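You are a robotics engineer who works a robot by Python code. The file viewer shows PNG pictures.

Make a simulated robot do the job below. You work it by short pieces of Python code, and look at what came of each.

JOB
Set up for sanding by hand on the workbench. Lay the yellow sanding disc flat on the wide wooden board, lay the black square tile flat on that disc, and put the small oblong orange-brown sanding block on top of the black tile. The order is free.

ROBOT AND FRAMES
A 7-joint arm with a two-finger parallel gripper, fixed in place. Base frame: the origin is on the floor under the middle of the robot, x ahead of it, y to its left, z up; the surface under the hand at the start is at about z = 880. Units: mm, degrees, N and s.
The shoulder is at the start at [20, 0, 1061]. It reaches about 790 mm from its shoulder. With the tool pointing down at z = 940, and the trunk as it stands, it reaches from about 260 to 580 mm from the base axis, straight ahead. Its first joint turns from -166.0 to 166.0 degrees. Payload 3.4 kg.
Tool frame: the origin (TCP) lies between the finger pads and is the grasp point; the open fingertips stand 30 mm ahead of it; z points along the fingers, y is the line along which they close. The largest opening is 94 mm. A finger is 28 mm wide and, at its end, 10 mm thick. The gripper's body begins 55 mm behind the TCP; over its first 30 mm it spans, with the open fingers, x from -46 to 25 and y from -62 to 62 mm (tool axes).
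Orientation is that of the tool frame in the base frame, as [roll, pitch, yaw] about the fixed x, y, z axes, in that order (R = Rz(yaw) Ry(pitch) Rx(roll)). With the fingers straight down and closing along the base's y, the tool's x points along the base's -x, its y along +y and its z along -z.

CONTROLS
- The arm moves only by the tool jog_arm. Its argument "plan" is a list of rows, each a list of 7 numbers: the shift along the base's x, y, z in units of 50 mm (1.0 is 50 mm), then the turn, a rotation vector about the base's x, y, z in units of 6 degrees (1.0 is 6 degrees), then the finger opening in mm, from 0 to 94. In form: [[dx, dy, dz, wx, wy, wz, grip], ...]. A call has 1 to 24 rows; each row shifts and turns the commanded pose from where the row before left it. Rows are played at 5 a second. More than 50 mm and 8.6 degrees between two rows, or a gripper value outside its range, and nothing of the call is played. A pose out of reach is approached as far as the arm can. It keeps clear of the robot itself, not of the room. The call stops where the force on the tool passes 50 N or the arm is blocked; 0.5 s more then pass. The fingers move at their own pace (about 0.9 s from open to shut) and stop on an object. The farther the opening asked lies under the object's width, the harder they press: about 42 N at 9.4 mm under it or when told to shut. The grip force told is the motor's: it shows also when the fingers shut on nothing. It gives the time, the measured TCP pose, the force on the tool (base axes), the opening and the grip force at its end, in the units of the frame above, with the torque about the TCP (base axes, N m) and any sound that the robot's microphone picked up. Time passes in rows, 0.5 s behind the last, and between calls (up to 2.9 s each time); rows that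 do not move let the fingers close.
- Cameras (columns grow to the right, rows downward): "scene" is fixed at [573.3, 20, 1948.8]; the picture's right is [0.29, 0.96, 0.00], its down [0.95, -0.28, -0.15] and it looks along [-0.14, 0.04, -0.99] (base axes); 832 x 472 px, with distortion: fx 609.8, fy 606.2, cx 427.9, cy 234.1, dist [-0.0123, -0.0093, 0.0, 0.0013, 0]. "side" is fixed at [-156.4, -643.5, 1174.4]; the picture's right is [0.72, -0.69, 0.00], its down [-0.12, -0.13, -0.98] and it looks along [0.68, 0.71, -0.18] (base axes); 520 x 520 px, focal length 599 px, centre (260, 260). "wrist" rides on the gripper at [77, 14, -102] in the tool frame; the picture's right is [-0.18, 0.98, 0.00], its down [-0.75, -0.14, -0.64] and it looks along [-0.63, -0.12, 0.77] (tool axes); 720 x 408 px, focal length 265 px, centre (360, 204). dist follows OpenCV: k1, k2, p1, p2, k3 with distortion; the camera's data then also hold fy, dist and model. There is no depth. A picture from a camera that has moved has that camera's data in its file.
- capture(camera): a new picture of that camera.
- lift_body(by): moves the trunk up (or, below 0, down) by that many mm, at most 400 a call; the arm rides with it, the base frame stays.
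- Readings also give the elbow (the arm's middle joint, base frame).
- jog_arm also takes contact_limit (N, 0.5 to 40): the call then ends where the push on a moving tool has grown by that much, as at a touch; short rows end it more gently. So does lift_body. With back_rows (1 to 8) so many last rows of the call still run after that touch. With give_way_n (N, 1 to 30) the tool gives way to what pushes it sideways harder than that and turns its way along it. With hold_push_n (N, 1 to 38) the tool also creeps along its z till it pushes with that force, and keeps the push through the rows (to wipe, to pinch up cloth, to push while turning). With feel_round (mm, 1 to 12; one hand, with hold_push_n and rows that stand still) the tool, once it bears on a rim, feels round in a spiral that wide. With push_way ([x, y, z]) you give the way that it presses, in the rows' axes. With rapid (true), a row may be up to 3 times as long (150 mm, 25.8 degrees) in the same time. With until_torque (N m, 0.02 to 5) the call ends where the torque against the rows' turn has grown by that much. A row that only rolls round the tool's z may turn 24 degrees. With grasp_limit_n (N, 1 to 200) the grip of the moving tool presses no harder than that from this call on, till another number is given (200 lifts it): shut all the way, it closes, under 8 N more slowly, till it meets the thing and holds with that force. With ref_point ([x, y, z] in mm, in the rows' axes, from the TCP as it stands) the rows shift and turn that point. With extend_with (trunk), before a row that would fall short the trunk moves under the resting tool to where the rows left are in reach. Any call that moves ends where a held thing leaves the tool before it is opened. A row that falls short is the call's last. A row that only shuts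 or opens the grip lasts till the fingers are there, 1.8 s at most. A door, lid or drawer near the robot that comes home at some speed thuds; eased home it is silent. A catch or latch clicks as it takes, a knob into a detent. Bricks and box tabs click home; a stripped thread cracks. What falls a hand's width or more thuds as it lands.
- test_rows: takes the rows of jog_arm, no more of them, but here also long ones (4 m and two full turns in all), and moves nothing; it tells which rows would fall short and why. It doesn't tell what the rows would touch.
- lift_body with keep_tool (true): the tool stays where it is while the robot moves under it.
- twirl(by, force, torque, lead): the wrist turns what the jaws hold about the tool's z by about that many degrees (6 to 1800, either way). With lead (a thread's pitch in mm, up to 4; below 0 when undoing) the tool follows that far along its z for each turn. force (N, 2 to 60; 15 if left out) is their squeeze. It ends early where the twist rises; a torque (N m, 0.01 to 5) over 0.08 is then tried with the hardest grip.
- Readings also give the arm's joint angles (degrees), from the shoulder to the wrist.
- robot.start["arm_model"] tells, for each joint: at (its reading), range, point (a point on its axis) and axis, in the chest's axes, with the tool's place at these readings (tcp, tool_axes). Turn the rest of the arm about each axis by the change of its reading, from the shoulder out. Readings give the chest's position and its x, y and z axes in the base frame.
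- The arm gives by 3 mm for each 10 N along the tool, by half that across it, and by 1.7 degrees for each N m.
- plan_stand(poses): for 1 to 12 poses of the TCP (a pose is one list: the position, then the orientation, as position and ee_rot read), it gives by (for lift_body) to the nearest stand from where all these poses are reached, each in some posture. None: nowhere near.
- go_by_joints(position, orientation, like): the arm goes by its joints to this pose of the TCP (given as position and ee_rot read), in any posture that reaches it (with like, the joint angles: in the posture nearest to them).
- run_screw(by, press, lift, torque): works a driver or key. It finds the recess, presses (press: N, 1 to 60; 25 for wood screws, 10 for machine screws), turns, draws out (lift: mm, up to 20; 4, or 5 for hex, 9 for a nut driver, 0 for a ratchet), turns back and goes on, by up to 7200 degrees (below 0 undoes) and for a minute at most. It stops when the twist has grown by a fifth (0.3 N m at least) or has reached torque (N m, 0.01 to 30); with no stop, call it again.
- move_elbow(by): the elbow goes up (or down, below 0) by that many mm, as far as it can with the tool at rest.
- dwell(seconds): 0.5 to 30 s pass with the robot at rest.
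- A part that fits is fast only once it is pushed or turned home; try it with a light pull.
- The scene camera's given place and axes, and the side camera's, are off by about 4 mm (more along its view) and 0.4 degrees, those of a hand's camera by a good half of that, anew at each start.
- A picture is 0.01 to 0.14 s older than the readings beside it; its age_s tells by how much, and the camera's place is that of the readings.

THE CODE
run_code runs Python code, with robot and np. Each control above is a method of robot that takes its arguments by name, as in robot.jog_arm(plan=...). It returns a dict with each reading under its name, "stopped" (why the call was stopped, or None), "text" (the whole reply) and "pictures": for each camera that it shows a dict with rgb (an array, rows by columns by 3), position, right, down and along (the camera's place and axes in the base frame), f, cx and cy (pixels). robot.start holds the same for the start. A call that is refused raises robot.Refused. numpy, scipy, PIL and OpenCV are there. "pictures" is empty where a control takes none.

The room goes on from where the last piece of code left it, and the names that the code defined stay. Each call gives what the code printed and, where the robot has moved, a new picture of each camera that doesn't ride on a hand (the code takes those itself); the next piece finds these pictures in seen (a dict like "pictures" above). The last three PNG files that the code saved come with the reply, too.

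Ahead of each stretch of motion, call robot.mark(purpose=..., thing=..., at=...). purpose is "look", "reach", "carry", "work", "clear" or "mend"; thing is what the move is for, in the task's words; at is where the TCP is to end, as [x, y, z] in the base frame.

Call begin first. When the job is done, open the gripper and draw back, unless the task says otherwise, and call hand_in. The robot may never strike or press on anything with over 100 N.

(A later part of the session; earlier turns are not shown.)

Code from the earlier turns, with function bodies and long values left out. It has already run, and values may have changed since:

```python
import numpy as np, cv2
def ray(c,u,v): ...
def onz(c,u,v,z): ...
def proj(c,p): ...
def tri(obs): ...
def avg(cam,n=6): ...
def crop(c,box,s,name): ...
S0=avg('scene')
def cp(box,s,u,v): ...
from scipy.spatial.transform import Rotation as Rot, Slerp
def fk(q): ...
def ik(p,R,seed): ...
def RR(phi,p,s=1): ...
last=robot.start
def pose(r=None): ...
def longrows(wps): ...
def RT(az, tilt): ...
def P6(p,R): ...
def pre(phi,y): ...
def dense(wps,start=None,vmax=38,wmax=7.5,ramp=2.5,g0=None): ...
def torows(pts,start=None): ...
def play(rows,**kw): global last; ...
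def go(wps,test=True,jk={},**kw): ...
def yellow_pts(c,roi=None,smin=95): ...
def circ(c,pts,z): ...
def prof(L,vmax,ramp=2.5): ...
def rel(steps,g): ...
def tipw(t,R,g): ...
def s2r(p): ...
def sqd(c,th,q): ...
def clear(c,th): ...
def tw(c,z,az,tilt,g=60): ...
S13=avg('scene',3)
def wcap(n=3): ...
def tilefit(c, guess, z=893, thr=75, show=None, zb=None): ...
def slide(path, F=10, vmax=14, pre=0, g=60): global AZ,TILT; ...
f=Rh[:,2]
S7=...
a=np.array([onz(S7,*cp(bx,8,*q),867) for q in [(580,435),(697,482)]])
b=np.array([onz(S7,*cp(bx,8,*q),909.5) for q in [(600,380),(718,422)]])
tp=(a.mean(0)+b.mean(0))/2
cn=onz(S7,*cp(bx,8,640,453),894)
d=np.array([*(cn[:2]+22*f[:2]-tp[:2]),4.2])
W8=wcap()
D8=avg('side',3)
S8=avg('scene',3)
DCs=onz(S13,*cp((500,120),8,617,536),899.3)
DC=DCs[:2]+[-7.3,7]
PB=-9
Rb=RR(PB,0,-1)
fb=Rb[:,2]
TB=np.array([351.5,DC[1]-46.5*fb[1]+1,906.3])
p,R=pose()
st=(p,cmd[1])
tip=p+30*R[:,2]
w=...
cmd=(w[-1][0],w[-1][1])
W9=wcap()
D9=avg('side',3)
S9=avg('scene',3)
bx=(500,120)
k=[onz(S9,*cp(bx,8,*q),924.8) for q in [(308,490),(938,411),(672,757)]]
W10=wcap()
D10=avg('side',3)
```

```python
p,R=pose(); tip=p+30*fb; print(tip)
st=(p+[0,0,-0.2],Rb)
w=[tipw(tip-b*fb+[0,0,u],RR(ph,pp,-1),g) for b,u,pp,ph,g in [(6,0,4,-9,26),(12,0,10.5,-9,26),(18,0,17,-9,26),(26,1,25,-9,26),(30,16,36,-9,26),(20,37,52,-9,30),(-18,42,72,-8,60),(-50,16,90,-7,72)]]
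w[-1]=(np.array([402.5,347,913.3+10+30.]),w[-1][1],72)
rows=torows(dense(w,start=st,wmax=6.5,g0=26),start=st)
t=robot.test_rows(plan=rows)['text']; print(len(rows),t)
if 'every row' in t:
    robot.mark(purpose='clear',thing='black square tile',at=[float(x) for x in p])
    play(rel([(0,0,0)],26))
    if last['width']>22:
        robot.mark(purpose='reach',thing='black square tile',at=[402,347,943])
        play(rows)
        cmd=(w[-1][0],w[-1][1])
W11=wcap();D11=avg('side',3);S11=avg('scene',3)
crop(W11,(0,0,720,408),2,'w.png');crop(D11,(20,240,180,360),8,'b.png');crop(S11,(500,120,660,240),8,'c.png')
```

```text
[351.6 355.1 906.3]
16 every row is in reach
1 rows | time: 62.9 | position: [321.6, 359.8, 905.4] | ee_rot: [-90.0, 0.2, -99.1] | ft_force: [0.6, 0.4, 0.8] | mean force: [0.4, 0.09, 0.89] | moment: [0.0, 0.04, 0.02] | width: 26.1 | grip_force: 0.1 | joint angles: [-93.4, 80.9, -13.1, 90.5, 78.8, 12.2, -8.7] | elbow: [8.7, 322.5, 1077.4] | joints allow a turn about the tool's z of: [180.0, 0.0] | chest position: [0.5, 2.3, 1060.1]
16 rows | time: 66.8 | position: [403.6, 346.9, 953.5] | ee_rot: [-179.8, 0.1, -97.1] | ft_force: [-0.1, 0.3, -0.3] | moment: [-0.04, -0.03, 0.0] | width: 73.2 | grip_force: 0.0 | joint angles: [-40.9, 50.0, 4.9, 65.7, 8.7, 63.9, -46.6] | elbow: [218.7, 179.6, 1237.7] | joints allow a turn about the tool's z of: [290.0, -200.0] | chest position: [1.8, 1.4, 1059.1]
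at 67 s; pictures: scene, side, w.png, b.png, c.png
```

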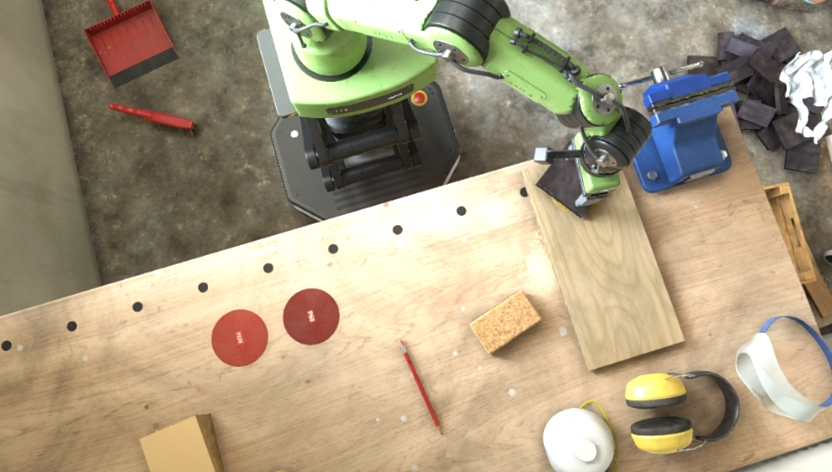

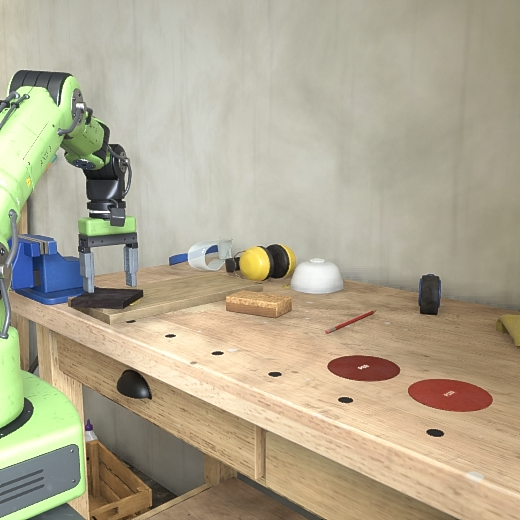

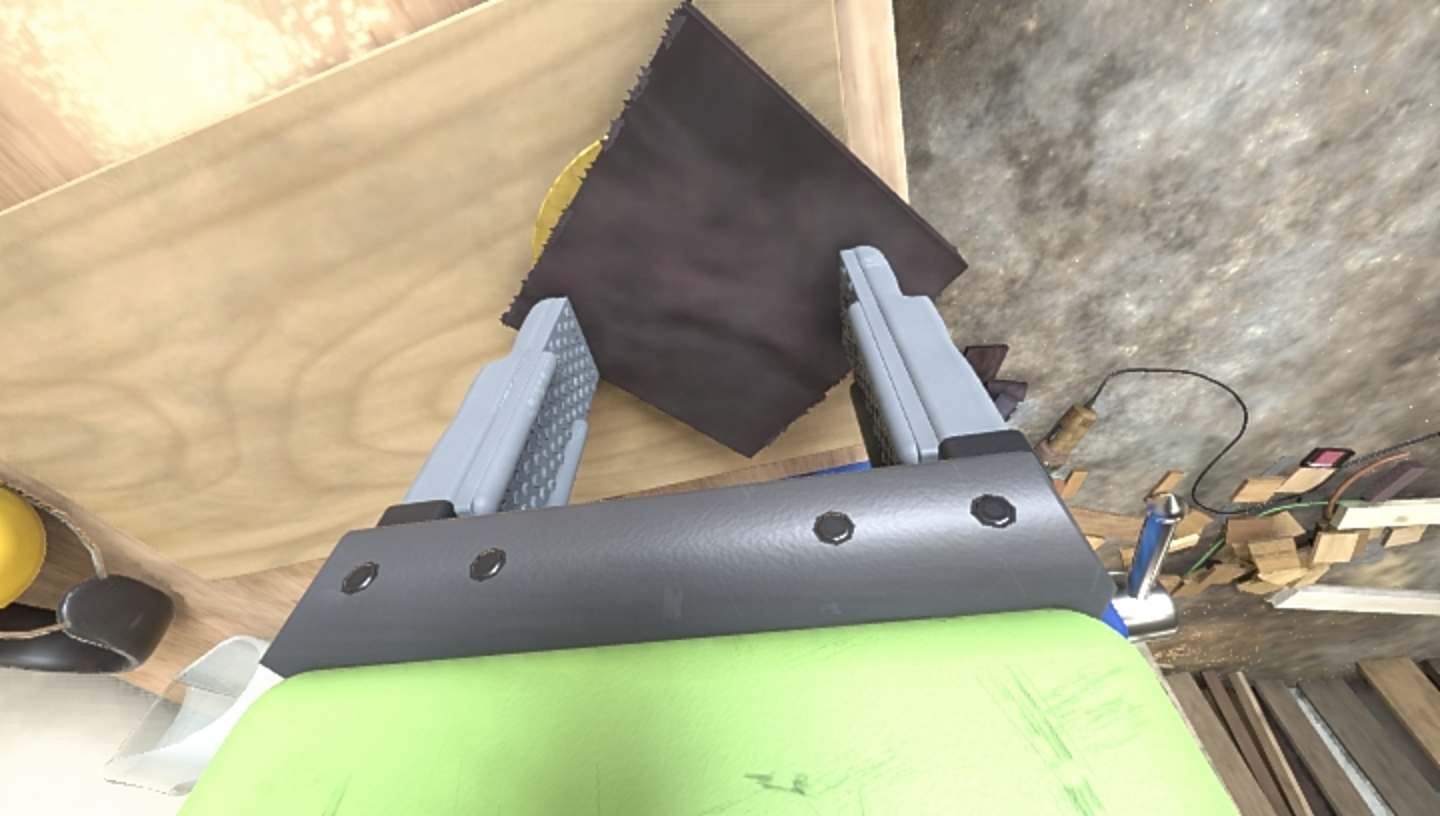

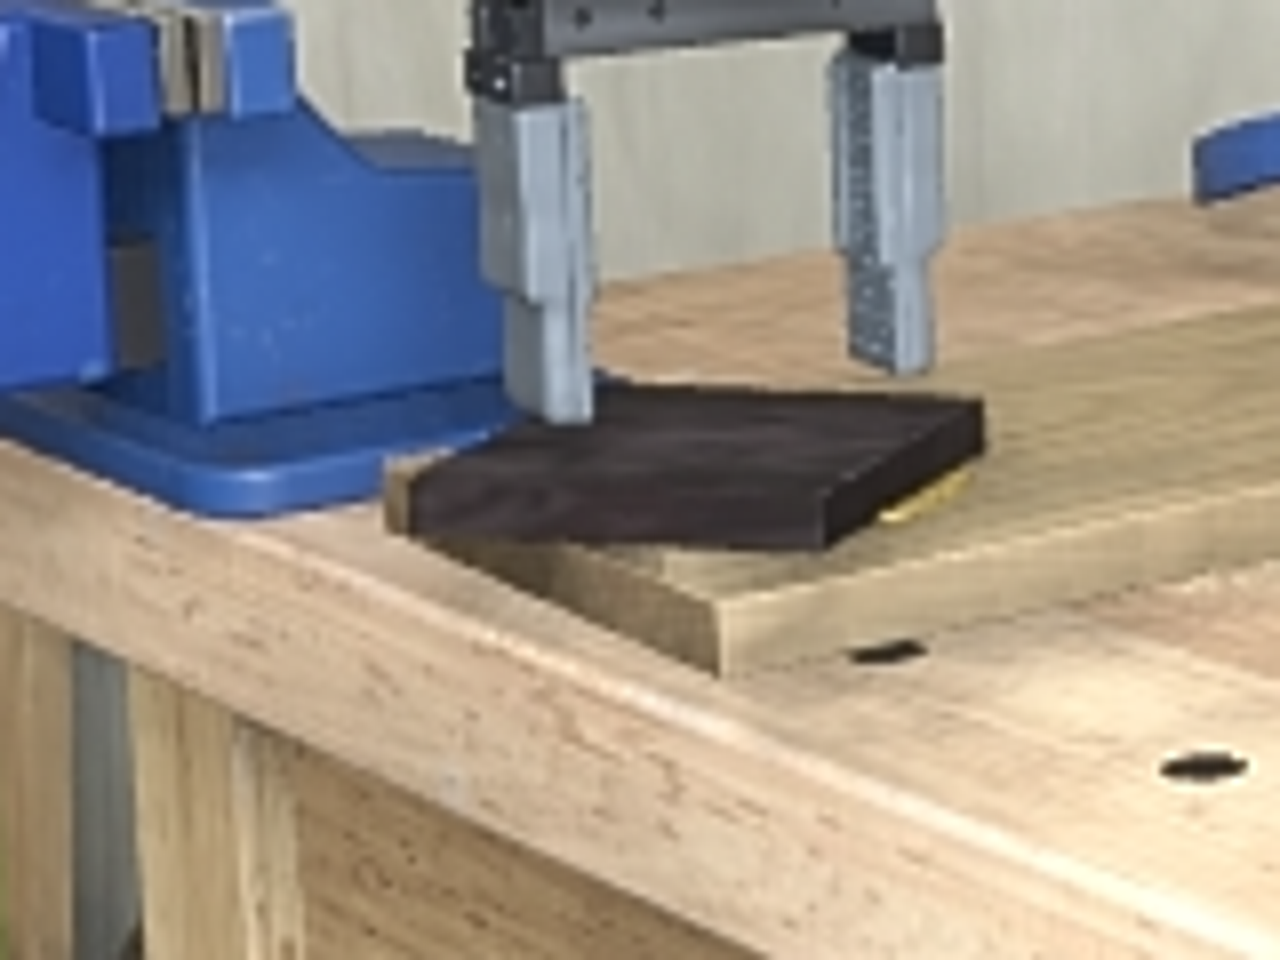

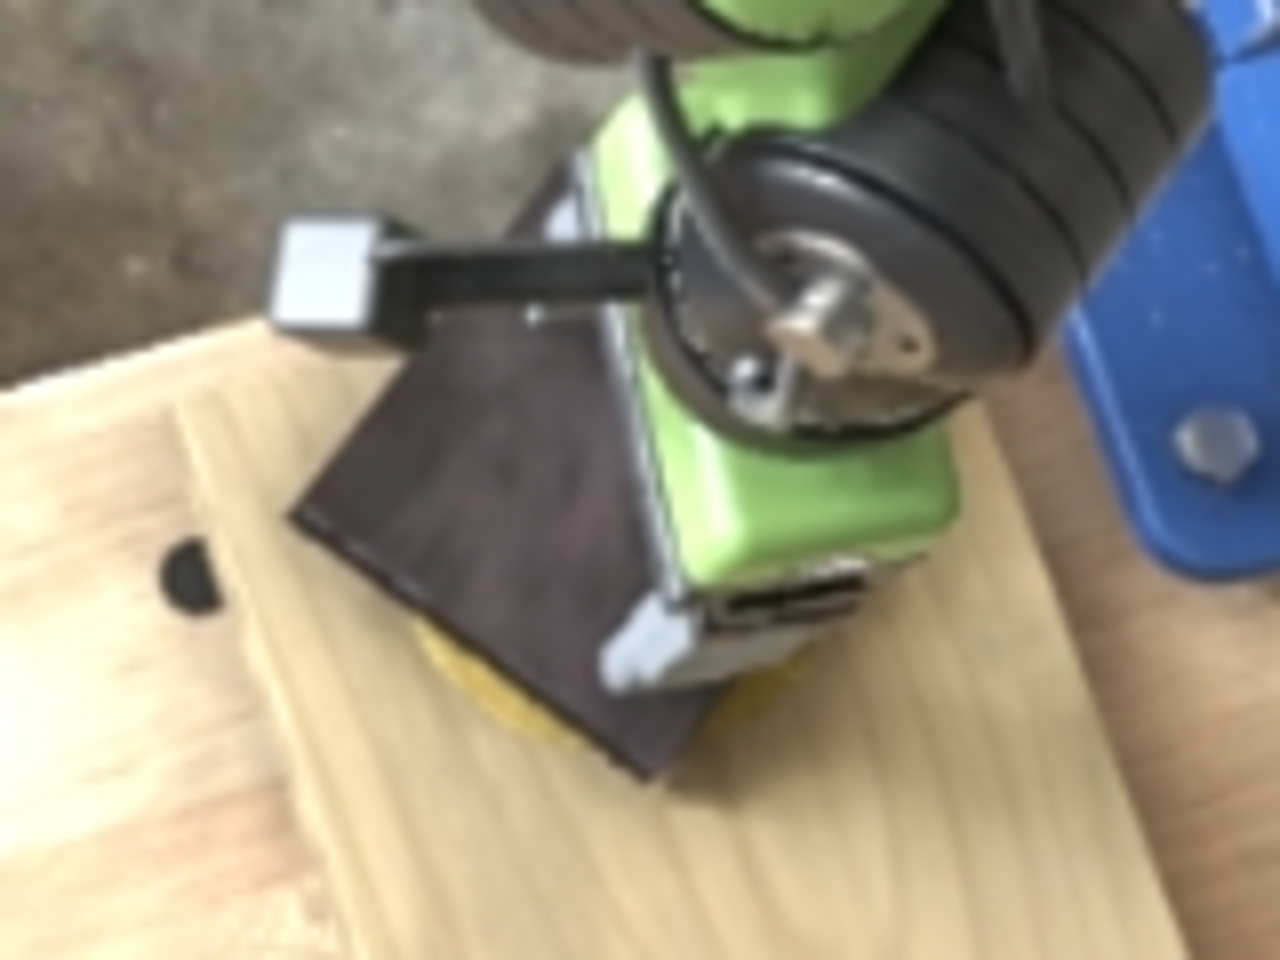

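```python
k=np.array([onz(W11,u/2,v/2,913.3)[:2] for u,v in [(686,3),(967,266),(752,456),(503,321)]]); print(k.mean(0),np.degrees(np.arctan2(*(k[3]-k[1])[::-1])))
play(rel([(0,0,-3)]*2+[(0,0,-1)]*8,72),contact_limit=3)
if last['stopped'] and abs(last['position'][2]-943.3)<2.5:
    p,R=pose(); tc=np.array([396.7,347.3]); off=np.r_[p[:2]-tc,0]; R0=cmd[1]
    w=[]
    for s in (0.33,0.66,1):
        Z=Rot.from_euler('z',-37.5*s,degrees=True).as_matrix()
        w.append((np.r_[tc+(DC+[1,0]-tc)*s,p[2]]+Z@off,Z@R0,72))
    robot.mark(purpose='work',thing='black square tile',at=[float(x) for x in w[-1][0]])
    rows=rel([(0,0,-1.5),(0,0,0)],72)+torows(dense(w,start=(p,R0),wmax=5,g0=72),start=(p,R0))
    play(rows,hold_push_n=8)
    cmd=w[-1][:2]
W12=wcap();D12=avg('side',3);S12=avg('scene',3)
crop(W12,(0,0,720,408),2,'w.png');crop(D12,(20,240,180,360),8,'b.png');crop(S12,(500,120,660,240),8,'c.png')
```

```text
[397.6 348. ] -10.229705156964878
10 rows | time: 69.2 | position: [403.3, 347.7, 943.3] | ee_rot: [-179.9, 0.1, -97.2] | ft_force: [-0.3, 0.1, 1.1] | moment: [-0.03, 0.08, -0.01] | width: 73.2 | grip_force: 0.2 | joint angles: [-40.8, 50.6, 5.1, 66.8, 8.6, 62.2, -46.4] | elbow: [221.1, 180.5, 1237.1] | joints allow a turn about the tool's z of: [280.0, -200.0] | chest position: [1.7, 1.4, 1059.1] | stopped in row 9: the force on the tool changed by as much as was asked; the commanded pose now lies on the row's line, as far along as the tool got
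12 rows | time: 72.1 | position: [417.3, 343.2, 943.6] | ee_rot: [180.0, 0.0, -134.1] | ft_force: [-1.7, -0.8, 8.6] | moment: [-0.1, -0.01, 0.14] | width: 73.2 | grip_force: 0.1 | joint angles: [-38.4, 53.3, 11.4, 61.5, 21.1, 64.1, -19.9] | elbow: [236.1, 177.9, 1223.6] | joints allow a turn about the tool's z of: [250.0, -230.0] | chest position: [0.5, 1.2, 1060.6]
at 72 s; pictures: scene, side, w.png, b.png, c.png
```

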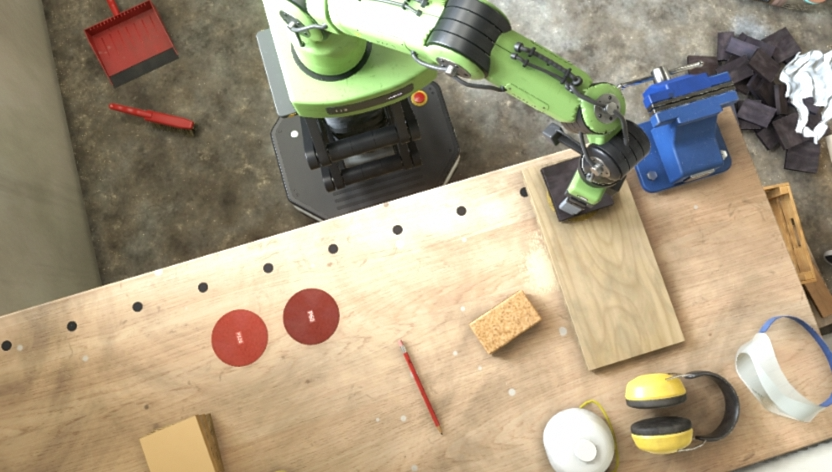

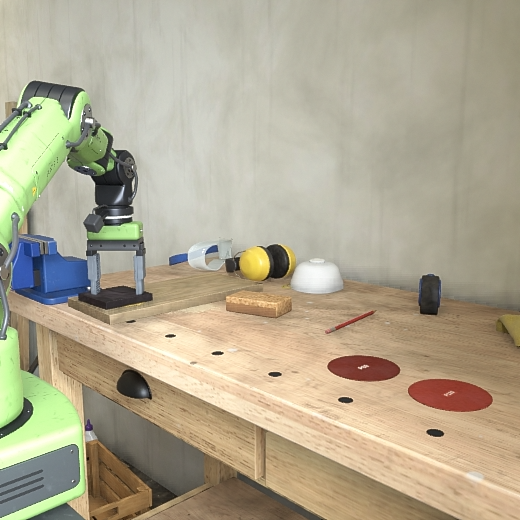

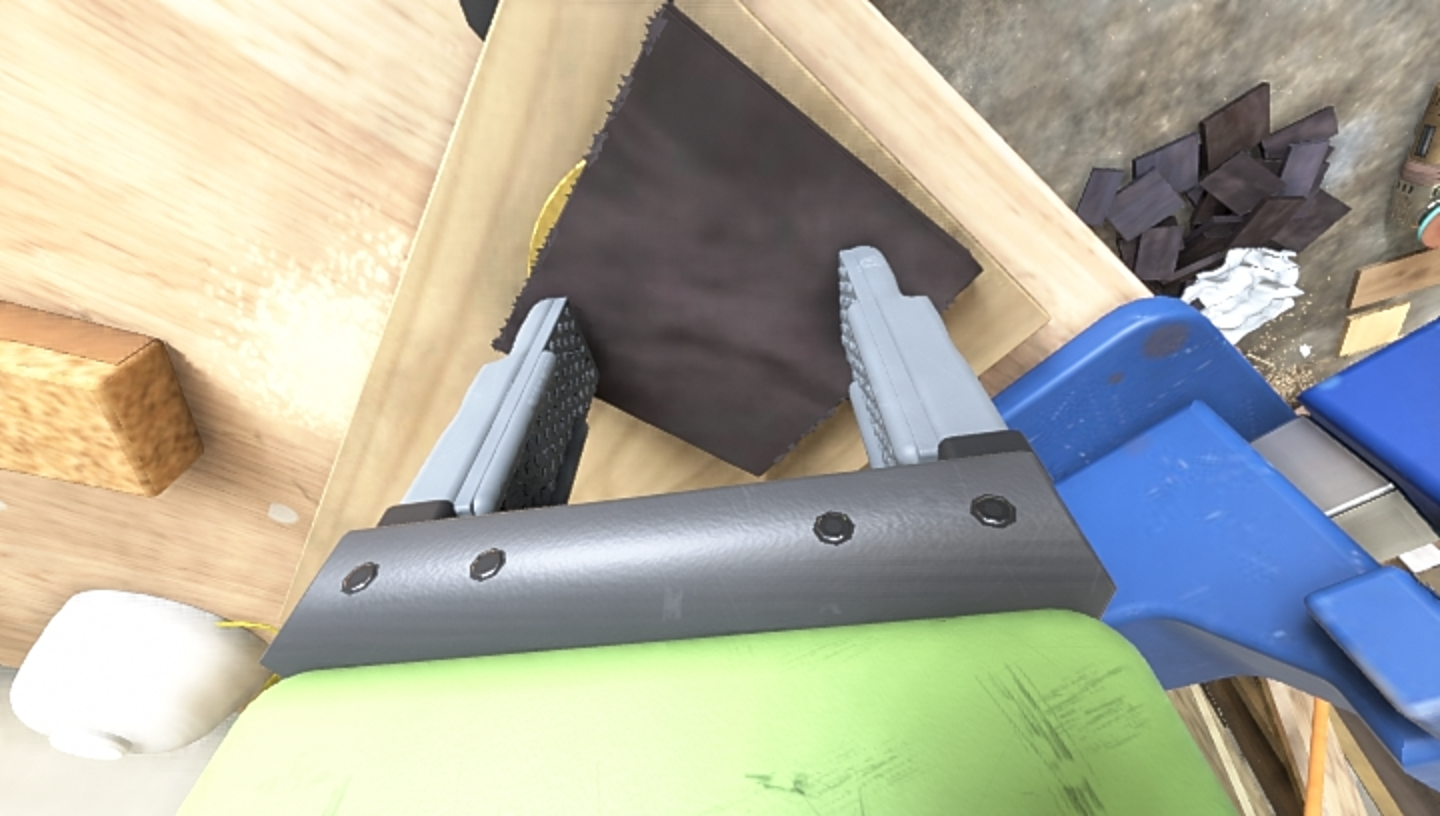

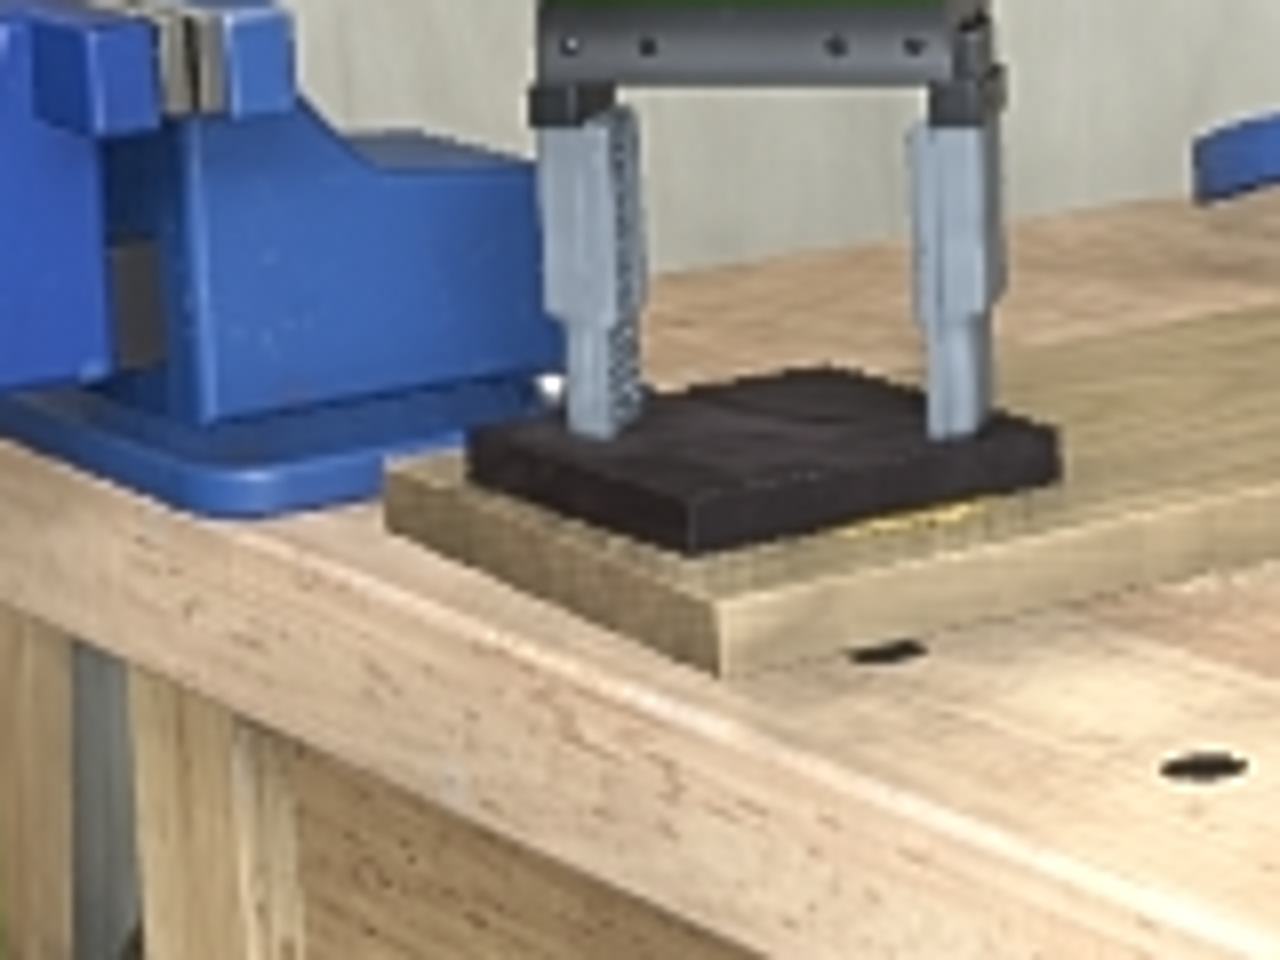

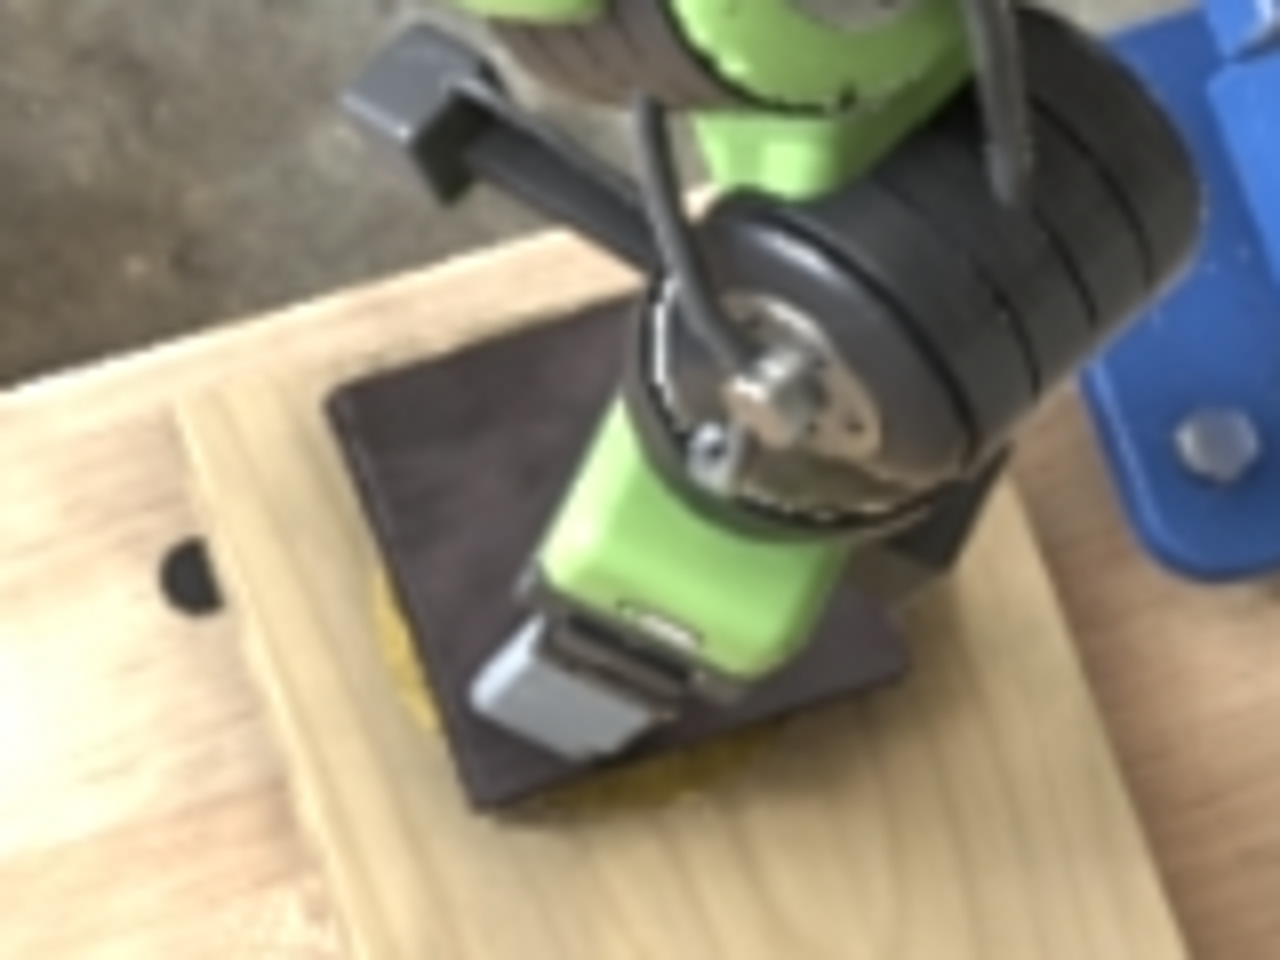

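```python
BC=s2r(np.mean([onz(S0,u/2,v/2,906) for u,v in [(941,649),(1043,581),(1083,638),(979,706)]],0))[:2]; print(BC)
for pp in (86,84,83,82,81,80,78):
    Rk=RR(16.5,pp,-1)
    t=robot.test_rows(plan=longrows([(pose()[0]+[0,0,25],cmd[1],76),tipw([*(BC-4*np.array([.96,.28])),921],Rk,80),tipw([*(BC+[3,1]),890],Rk,80)]))['text']; print(pp,t[:110])
    if 'every row' in t: break
PP=pp-1; Rk=RR(16.5,PP,-1)
p,R=pose(); st=(p+[0,0,-2],cmd[1])
HB=np.array([*BC,891])-32*Rk[:,2]
w=[(p+[2,-2,22],cmd[1],73),tipw([520,240,945],RR(-8,(90+PP)/2,-1),80),tipw(HB+[-8,6,10],RR(15,PP,-1),80),tipw(HB,Rk,80)]
robot.mark(purpose='reach',thing='sanding block',at=[float(x) for x in np.array([*BC,891])-30*Rk[:,2]])
r=go(w,start=st)
if r:
    cmd=w[-1][:2]; print(cmd[0])
W14=wcap();D14=avg('side',3);S14=avg('scene',3)
crop(W14,(0,0,720,408),2,'w.png');crop(D14,(180,220,340,340),8,'b.png');crop(S14,(500,120,660,240),8,'c.png')
```

```text
[602.4 151.4]
86 would fall short: row 2, 3 (row 2: the arm is stretched; short by 8.0 mm and 2.0 degrees; no clear posture rea
84 every row is in reach
11 rows | time: 75.3 | position: [595.2, 148.3, 948.8] | ee_rot: [-172.9, -0.1, -74.2] | ft_force: [-0.2, -0.4, -0.5] | moment: [-0.01, 0.01, 0.02] | width: 79.2 | grip_force: 0.0 | joint angles: [-13.5, 66.6, -4.0, 31.3, -15.3, 74.4, -78.7] | elbow: [317.6, 73.5, 1155.2] | joints allow a turn about the tool's z of: [290.0, -100.0] | chest position: [2.1, 1.3, 1059.4]
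[595.2 149.3 952.5]
at 75 s; pictures: scene, side, w.png, b.png, c.png
```

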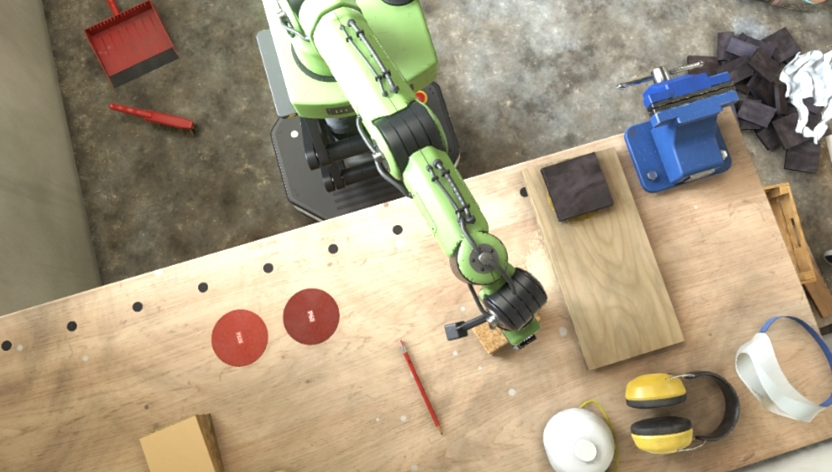

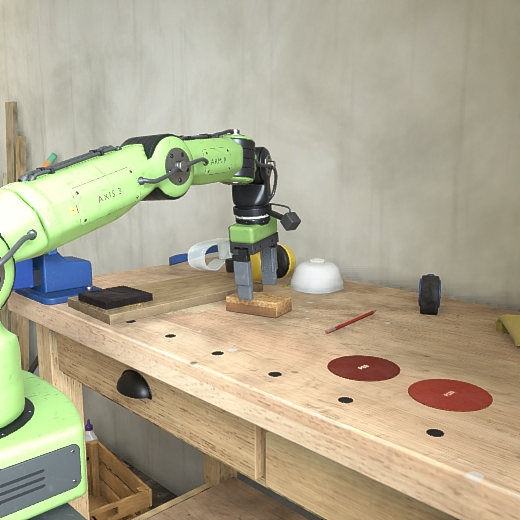

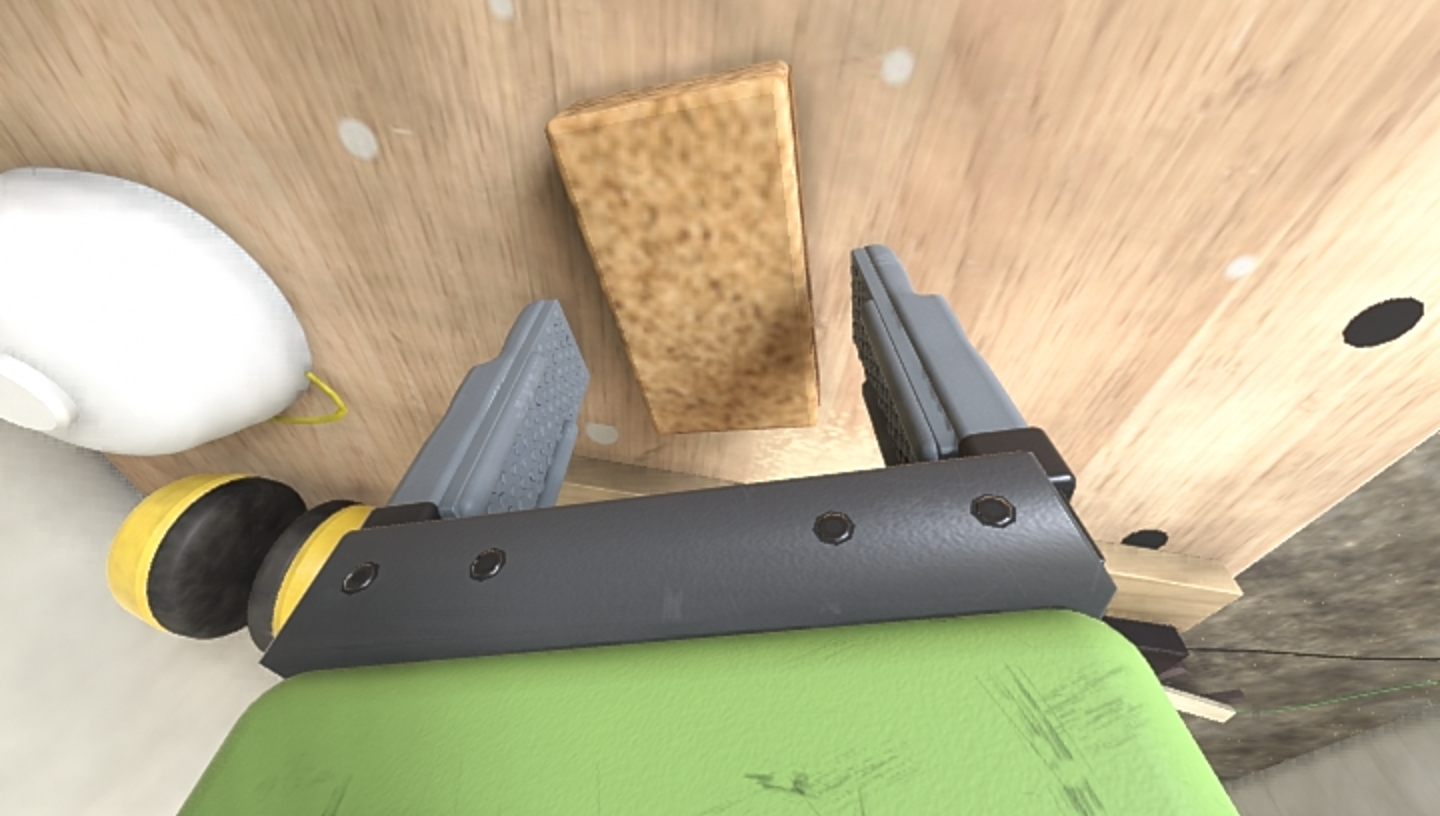

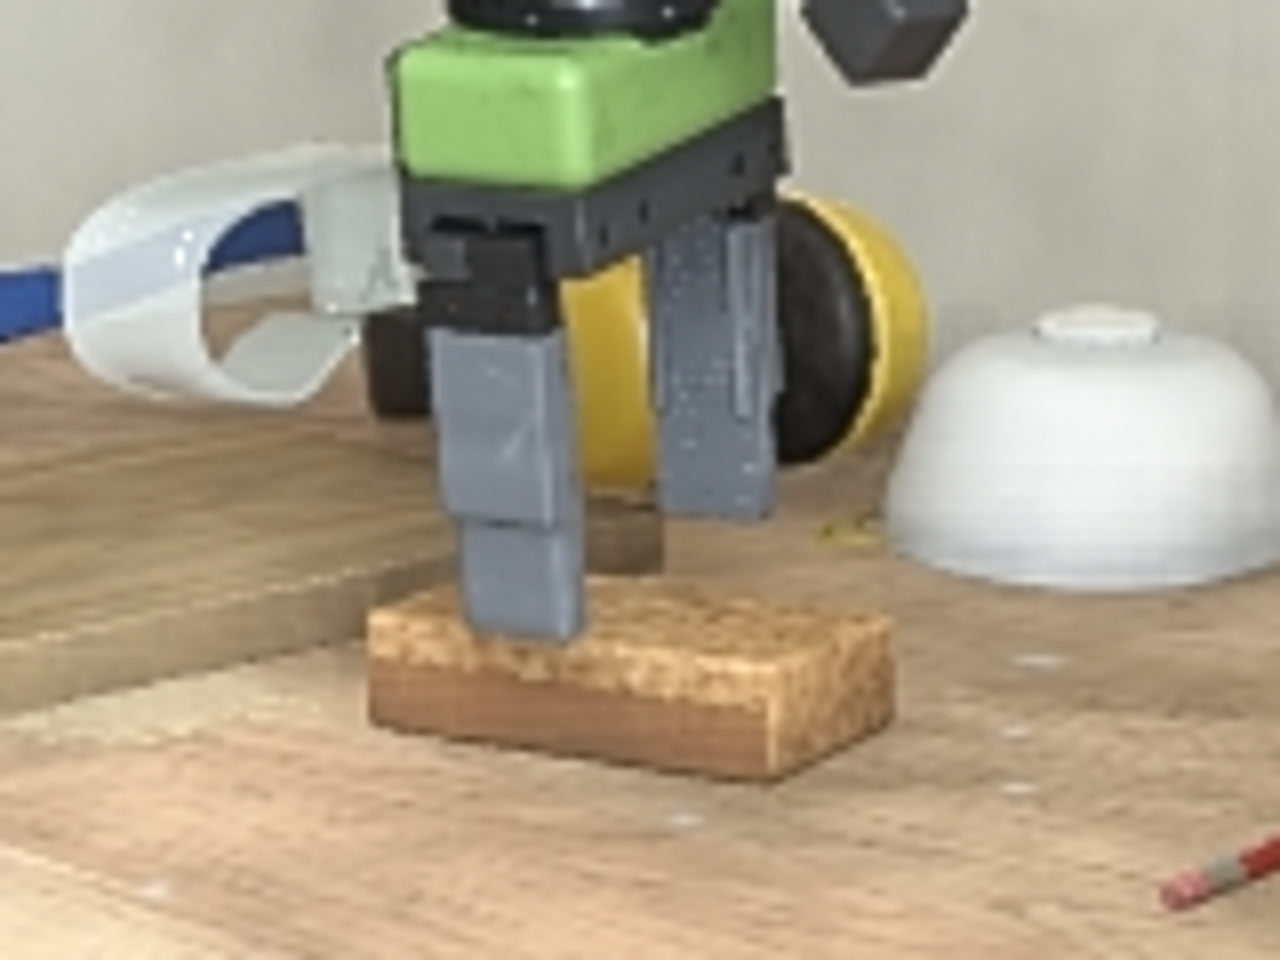

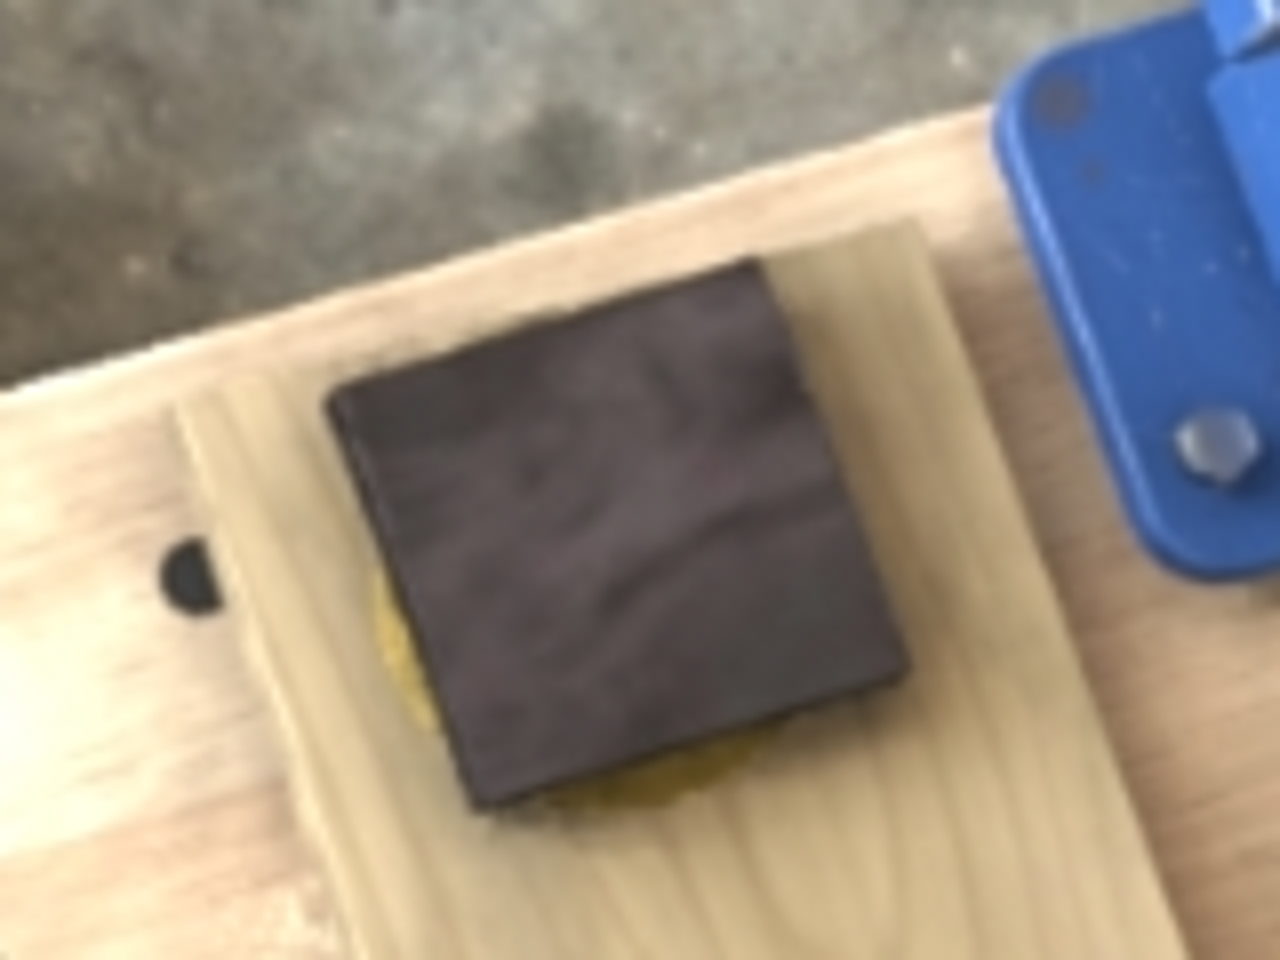

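```python
k=np.array([onz(W14,u/2,v/2,905)[:2] for u,v in [(545,124),(787,60),(817,427),(659,434)]]); bc=k.mean(0)
print(k,bc,np.degrees(np.arctan2(*((k[2]+k[3]-k[0]-k[1]))[::-1]))-90)
p,R=pose(); tip=p+30*R[:,2]; d=np.r_[(bc+BC)/2+[1,0.3]-tip[:2],890-tip[2]]; print(tip,d)
rows=rel([d*s for s in prof(np.linalg.norm(d),10,2)],80)
for r_ in rows: r_[5]=0.7/6/len(rows)
t=robot.test_rows(plan=rows)['text']; print(t)
if 'every row' in t:
    play(rows+rel([(0,0,0)],0)*2,grasp_limit_n=16)
    cmd=(cmd[0]+d,cmd[1])
W15=wcap();D15=avg('side',3)
crop(W15,(0,0,720,408),2,'w.png');crop(D15,(180,220,340,340),8,'b.png')
```

```text
[[646.4 108.9]
 [587.2  88.6]
 [557.  199. ]
 [615.3 214.7]] [601.5 152.8] 15.818403452740839
[598.8 149.3 919. ] [  4.2   3.2 -29. ]
every row is in reach
6 rows | time: 78.0 | position: [599.4, 152.2, 920.3] | ee_rot: [-172.8, -0.1, -73.1] | ft_force: [-0.6, -0.5, 1.7] | mean force: [-0.01, 0.51, 0.47] | moment: [0.0, -0.03, -0.01] | width: 63.5 | grip_force: 14.5 | joint angles: [-13.7, 69.5, -4.8, 31.2, -15.8, 71.3, -79.2] | elbow: [326.9, 70.6, 1139.9] | joints allow a turn about the tool's z of: [290.0, -100.0] | chest position: [2.1, 1.4, 1059.4]
at 78 s; pictures: scene, side, w.png, b.png
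```

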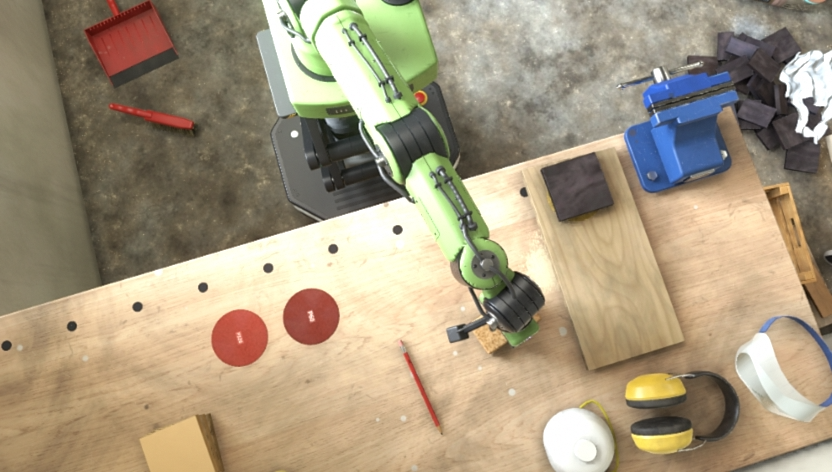

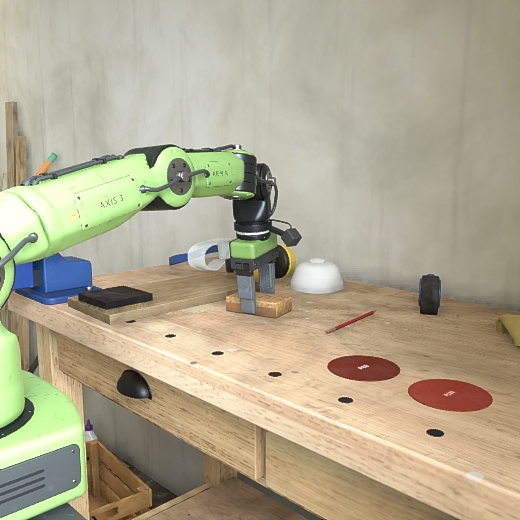

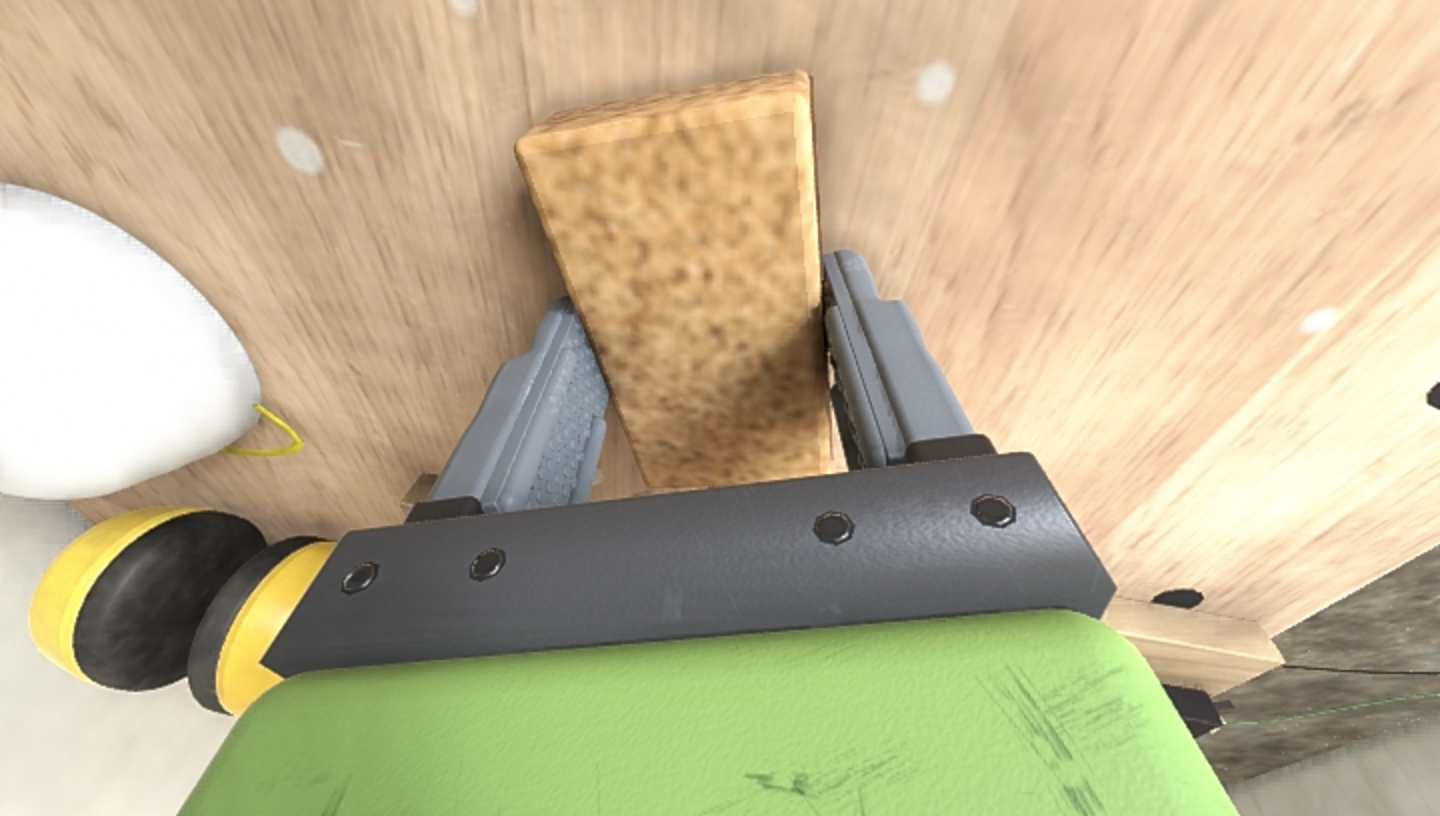

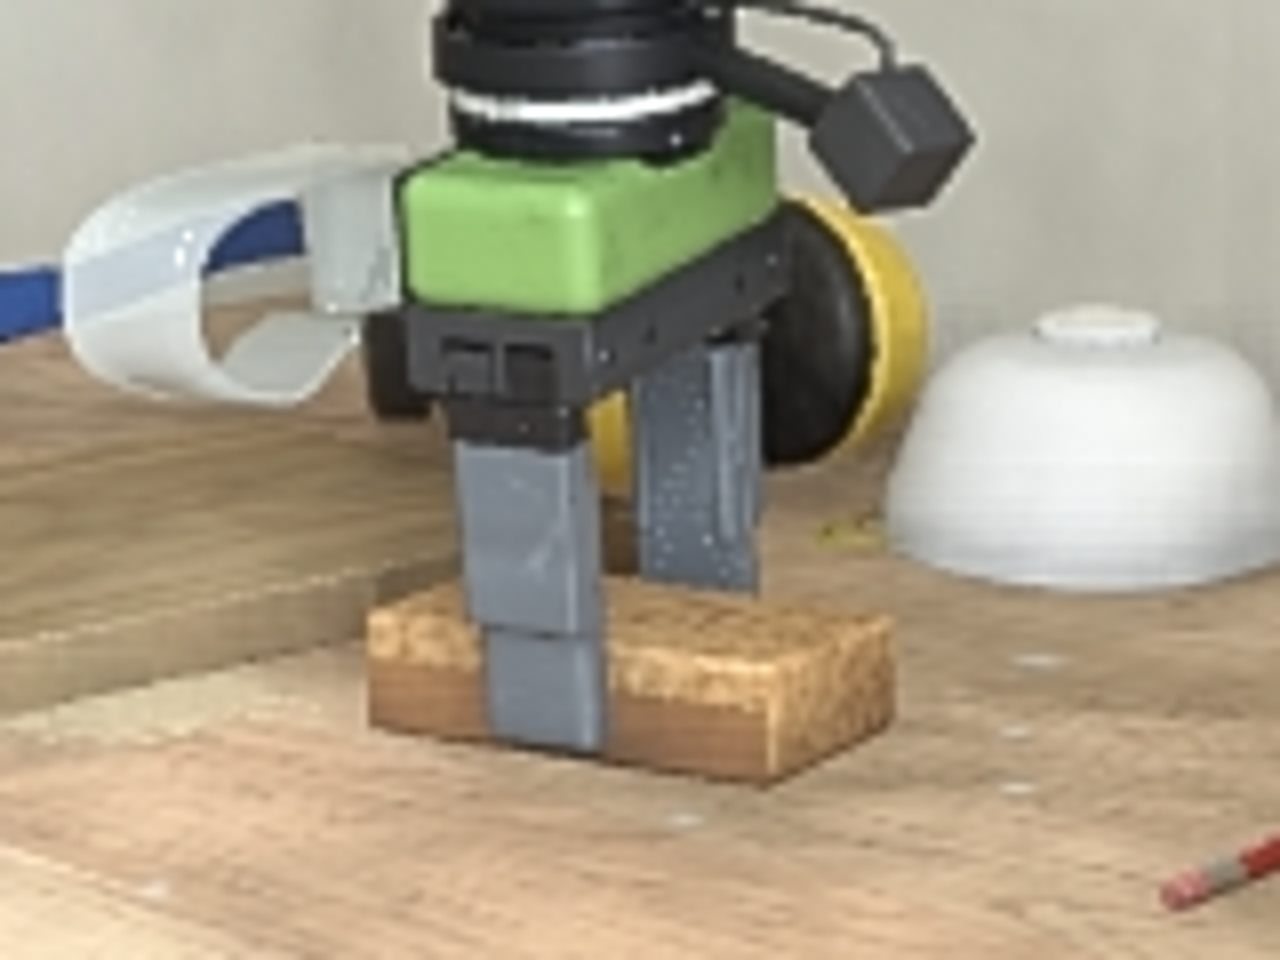

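```python
TCs=np.mean([onz(S14,*cp((500,120),8,*q),913.3) for q in [(338,388),(762,256),(912,664),(487,795)]],0); TCr=TCs[:2]+[-7.3,7]; print(TCr)
p,R=pose(); R0=RR(17.2,PP,-1); R1=RR(0.5,PP,-1); tip=p+30*R[:,2]
TE=np.array([TCr[0]+3,TCr[1]-1,tip[2]+33.5])
w=[tipw(tip+[-4,1,25],R0,0),tipw([570,185,945],RR(14,PP,-1),0),tipw(TE+[18,-18,28],RR(2,PP,-1),0),tipw(TE+[0,0,12],R1,0)]
robot.mark(purpose='carry',thing='sanding block',at=[float(x) for x in TE-30*R1[:,2]])
r=go(w,start=(p,R0),vmax=34,g0=0)
cmd=w[-1][:2]; print(cmd[0])
W16=wcap();D16=avg('side',3);S16=avg('scene',3)
crop(W16,(0,0,720,408),2,'w.png');crop(D16,(40,220,200,340),8,'b.png');crop(S16,(500,120,660,240),8,'c.png')
```

```text
[410.7 345.8]
11 rows | time: 80.6 | position: [409.9, 343.9, 965.8] | ee_rot: [-173.0, -0.1, -89.6] | ft_force: [-0.4, 0.2, 0.4] | moment: [0.01, -0.01, -0.01] | width: 63.5 | grip_force: 13.7 | joint angles: [-47.0, 45.9, -7.1, 72.1, -0.7, 56.9, -47.6] | elbow: [198.3, 186.2, 1260.9] | joints allow a turn about the tool's z of: [280.0, -180.0] | chest position: [1.3, 2.6, 1059.6]
[410.1 344.7 965.8]
at 81 s; pictures: scene, side, w.png, b.png, c.png
```

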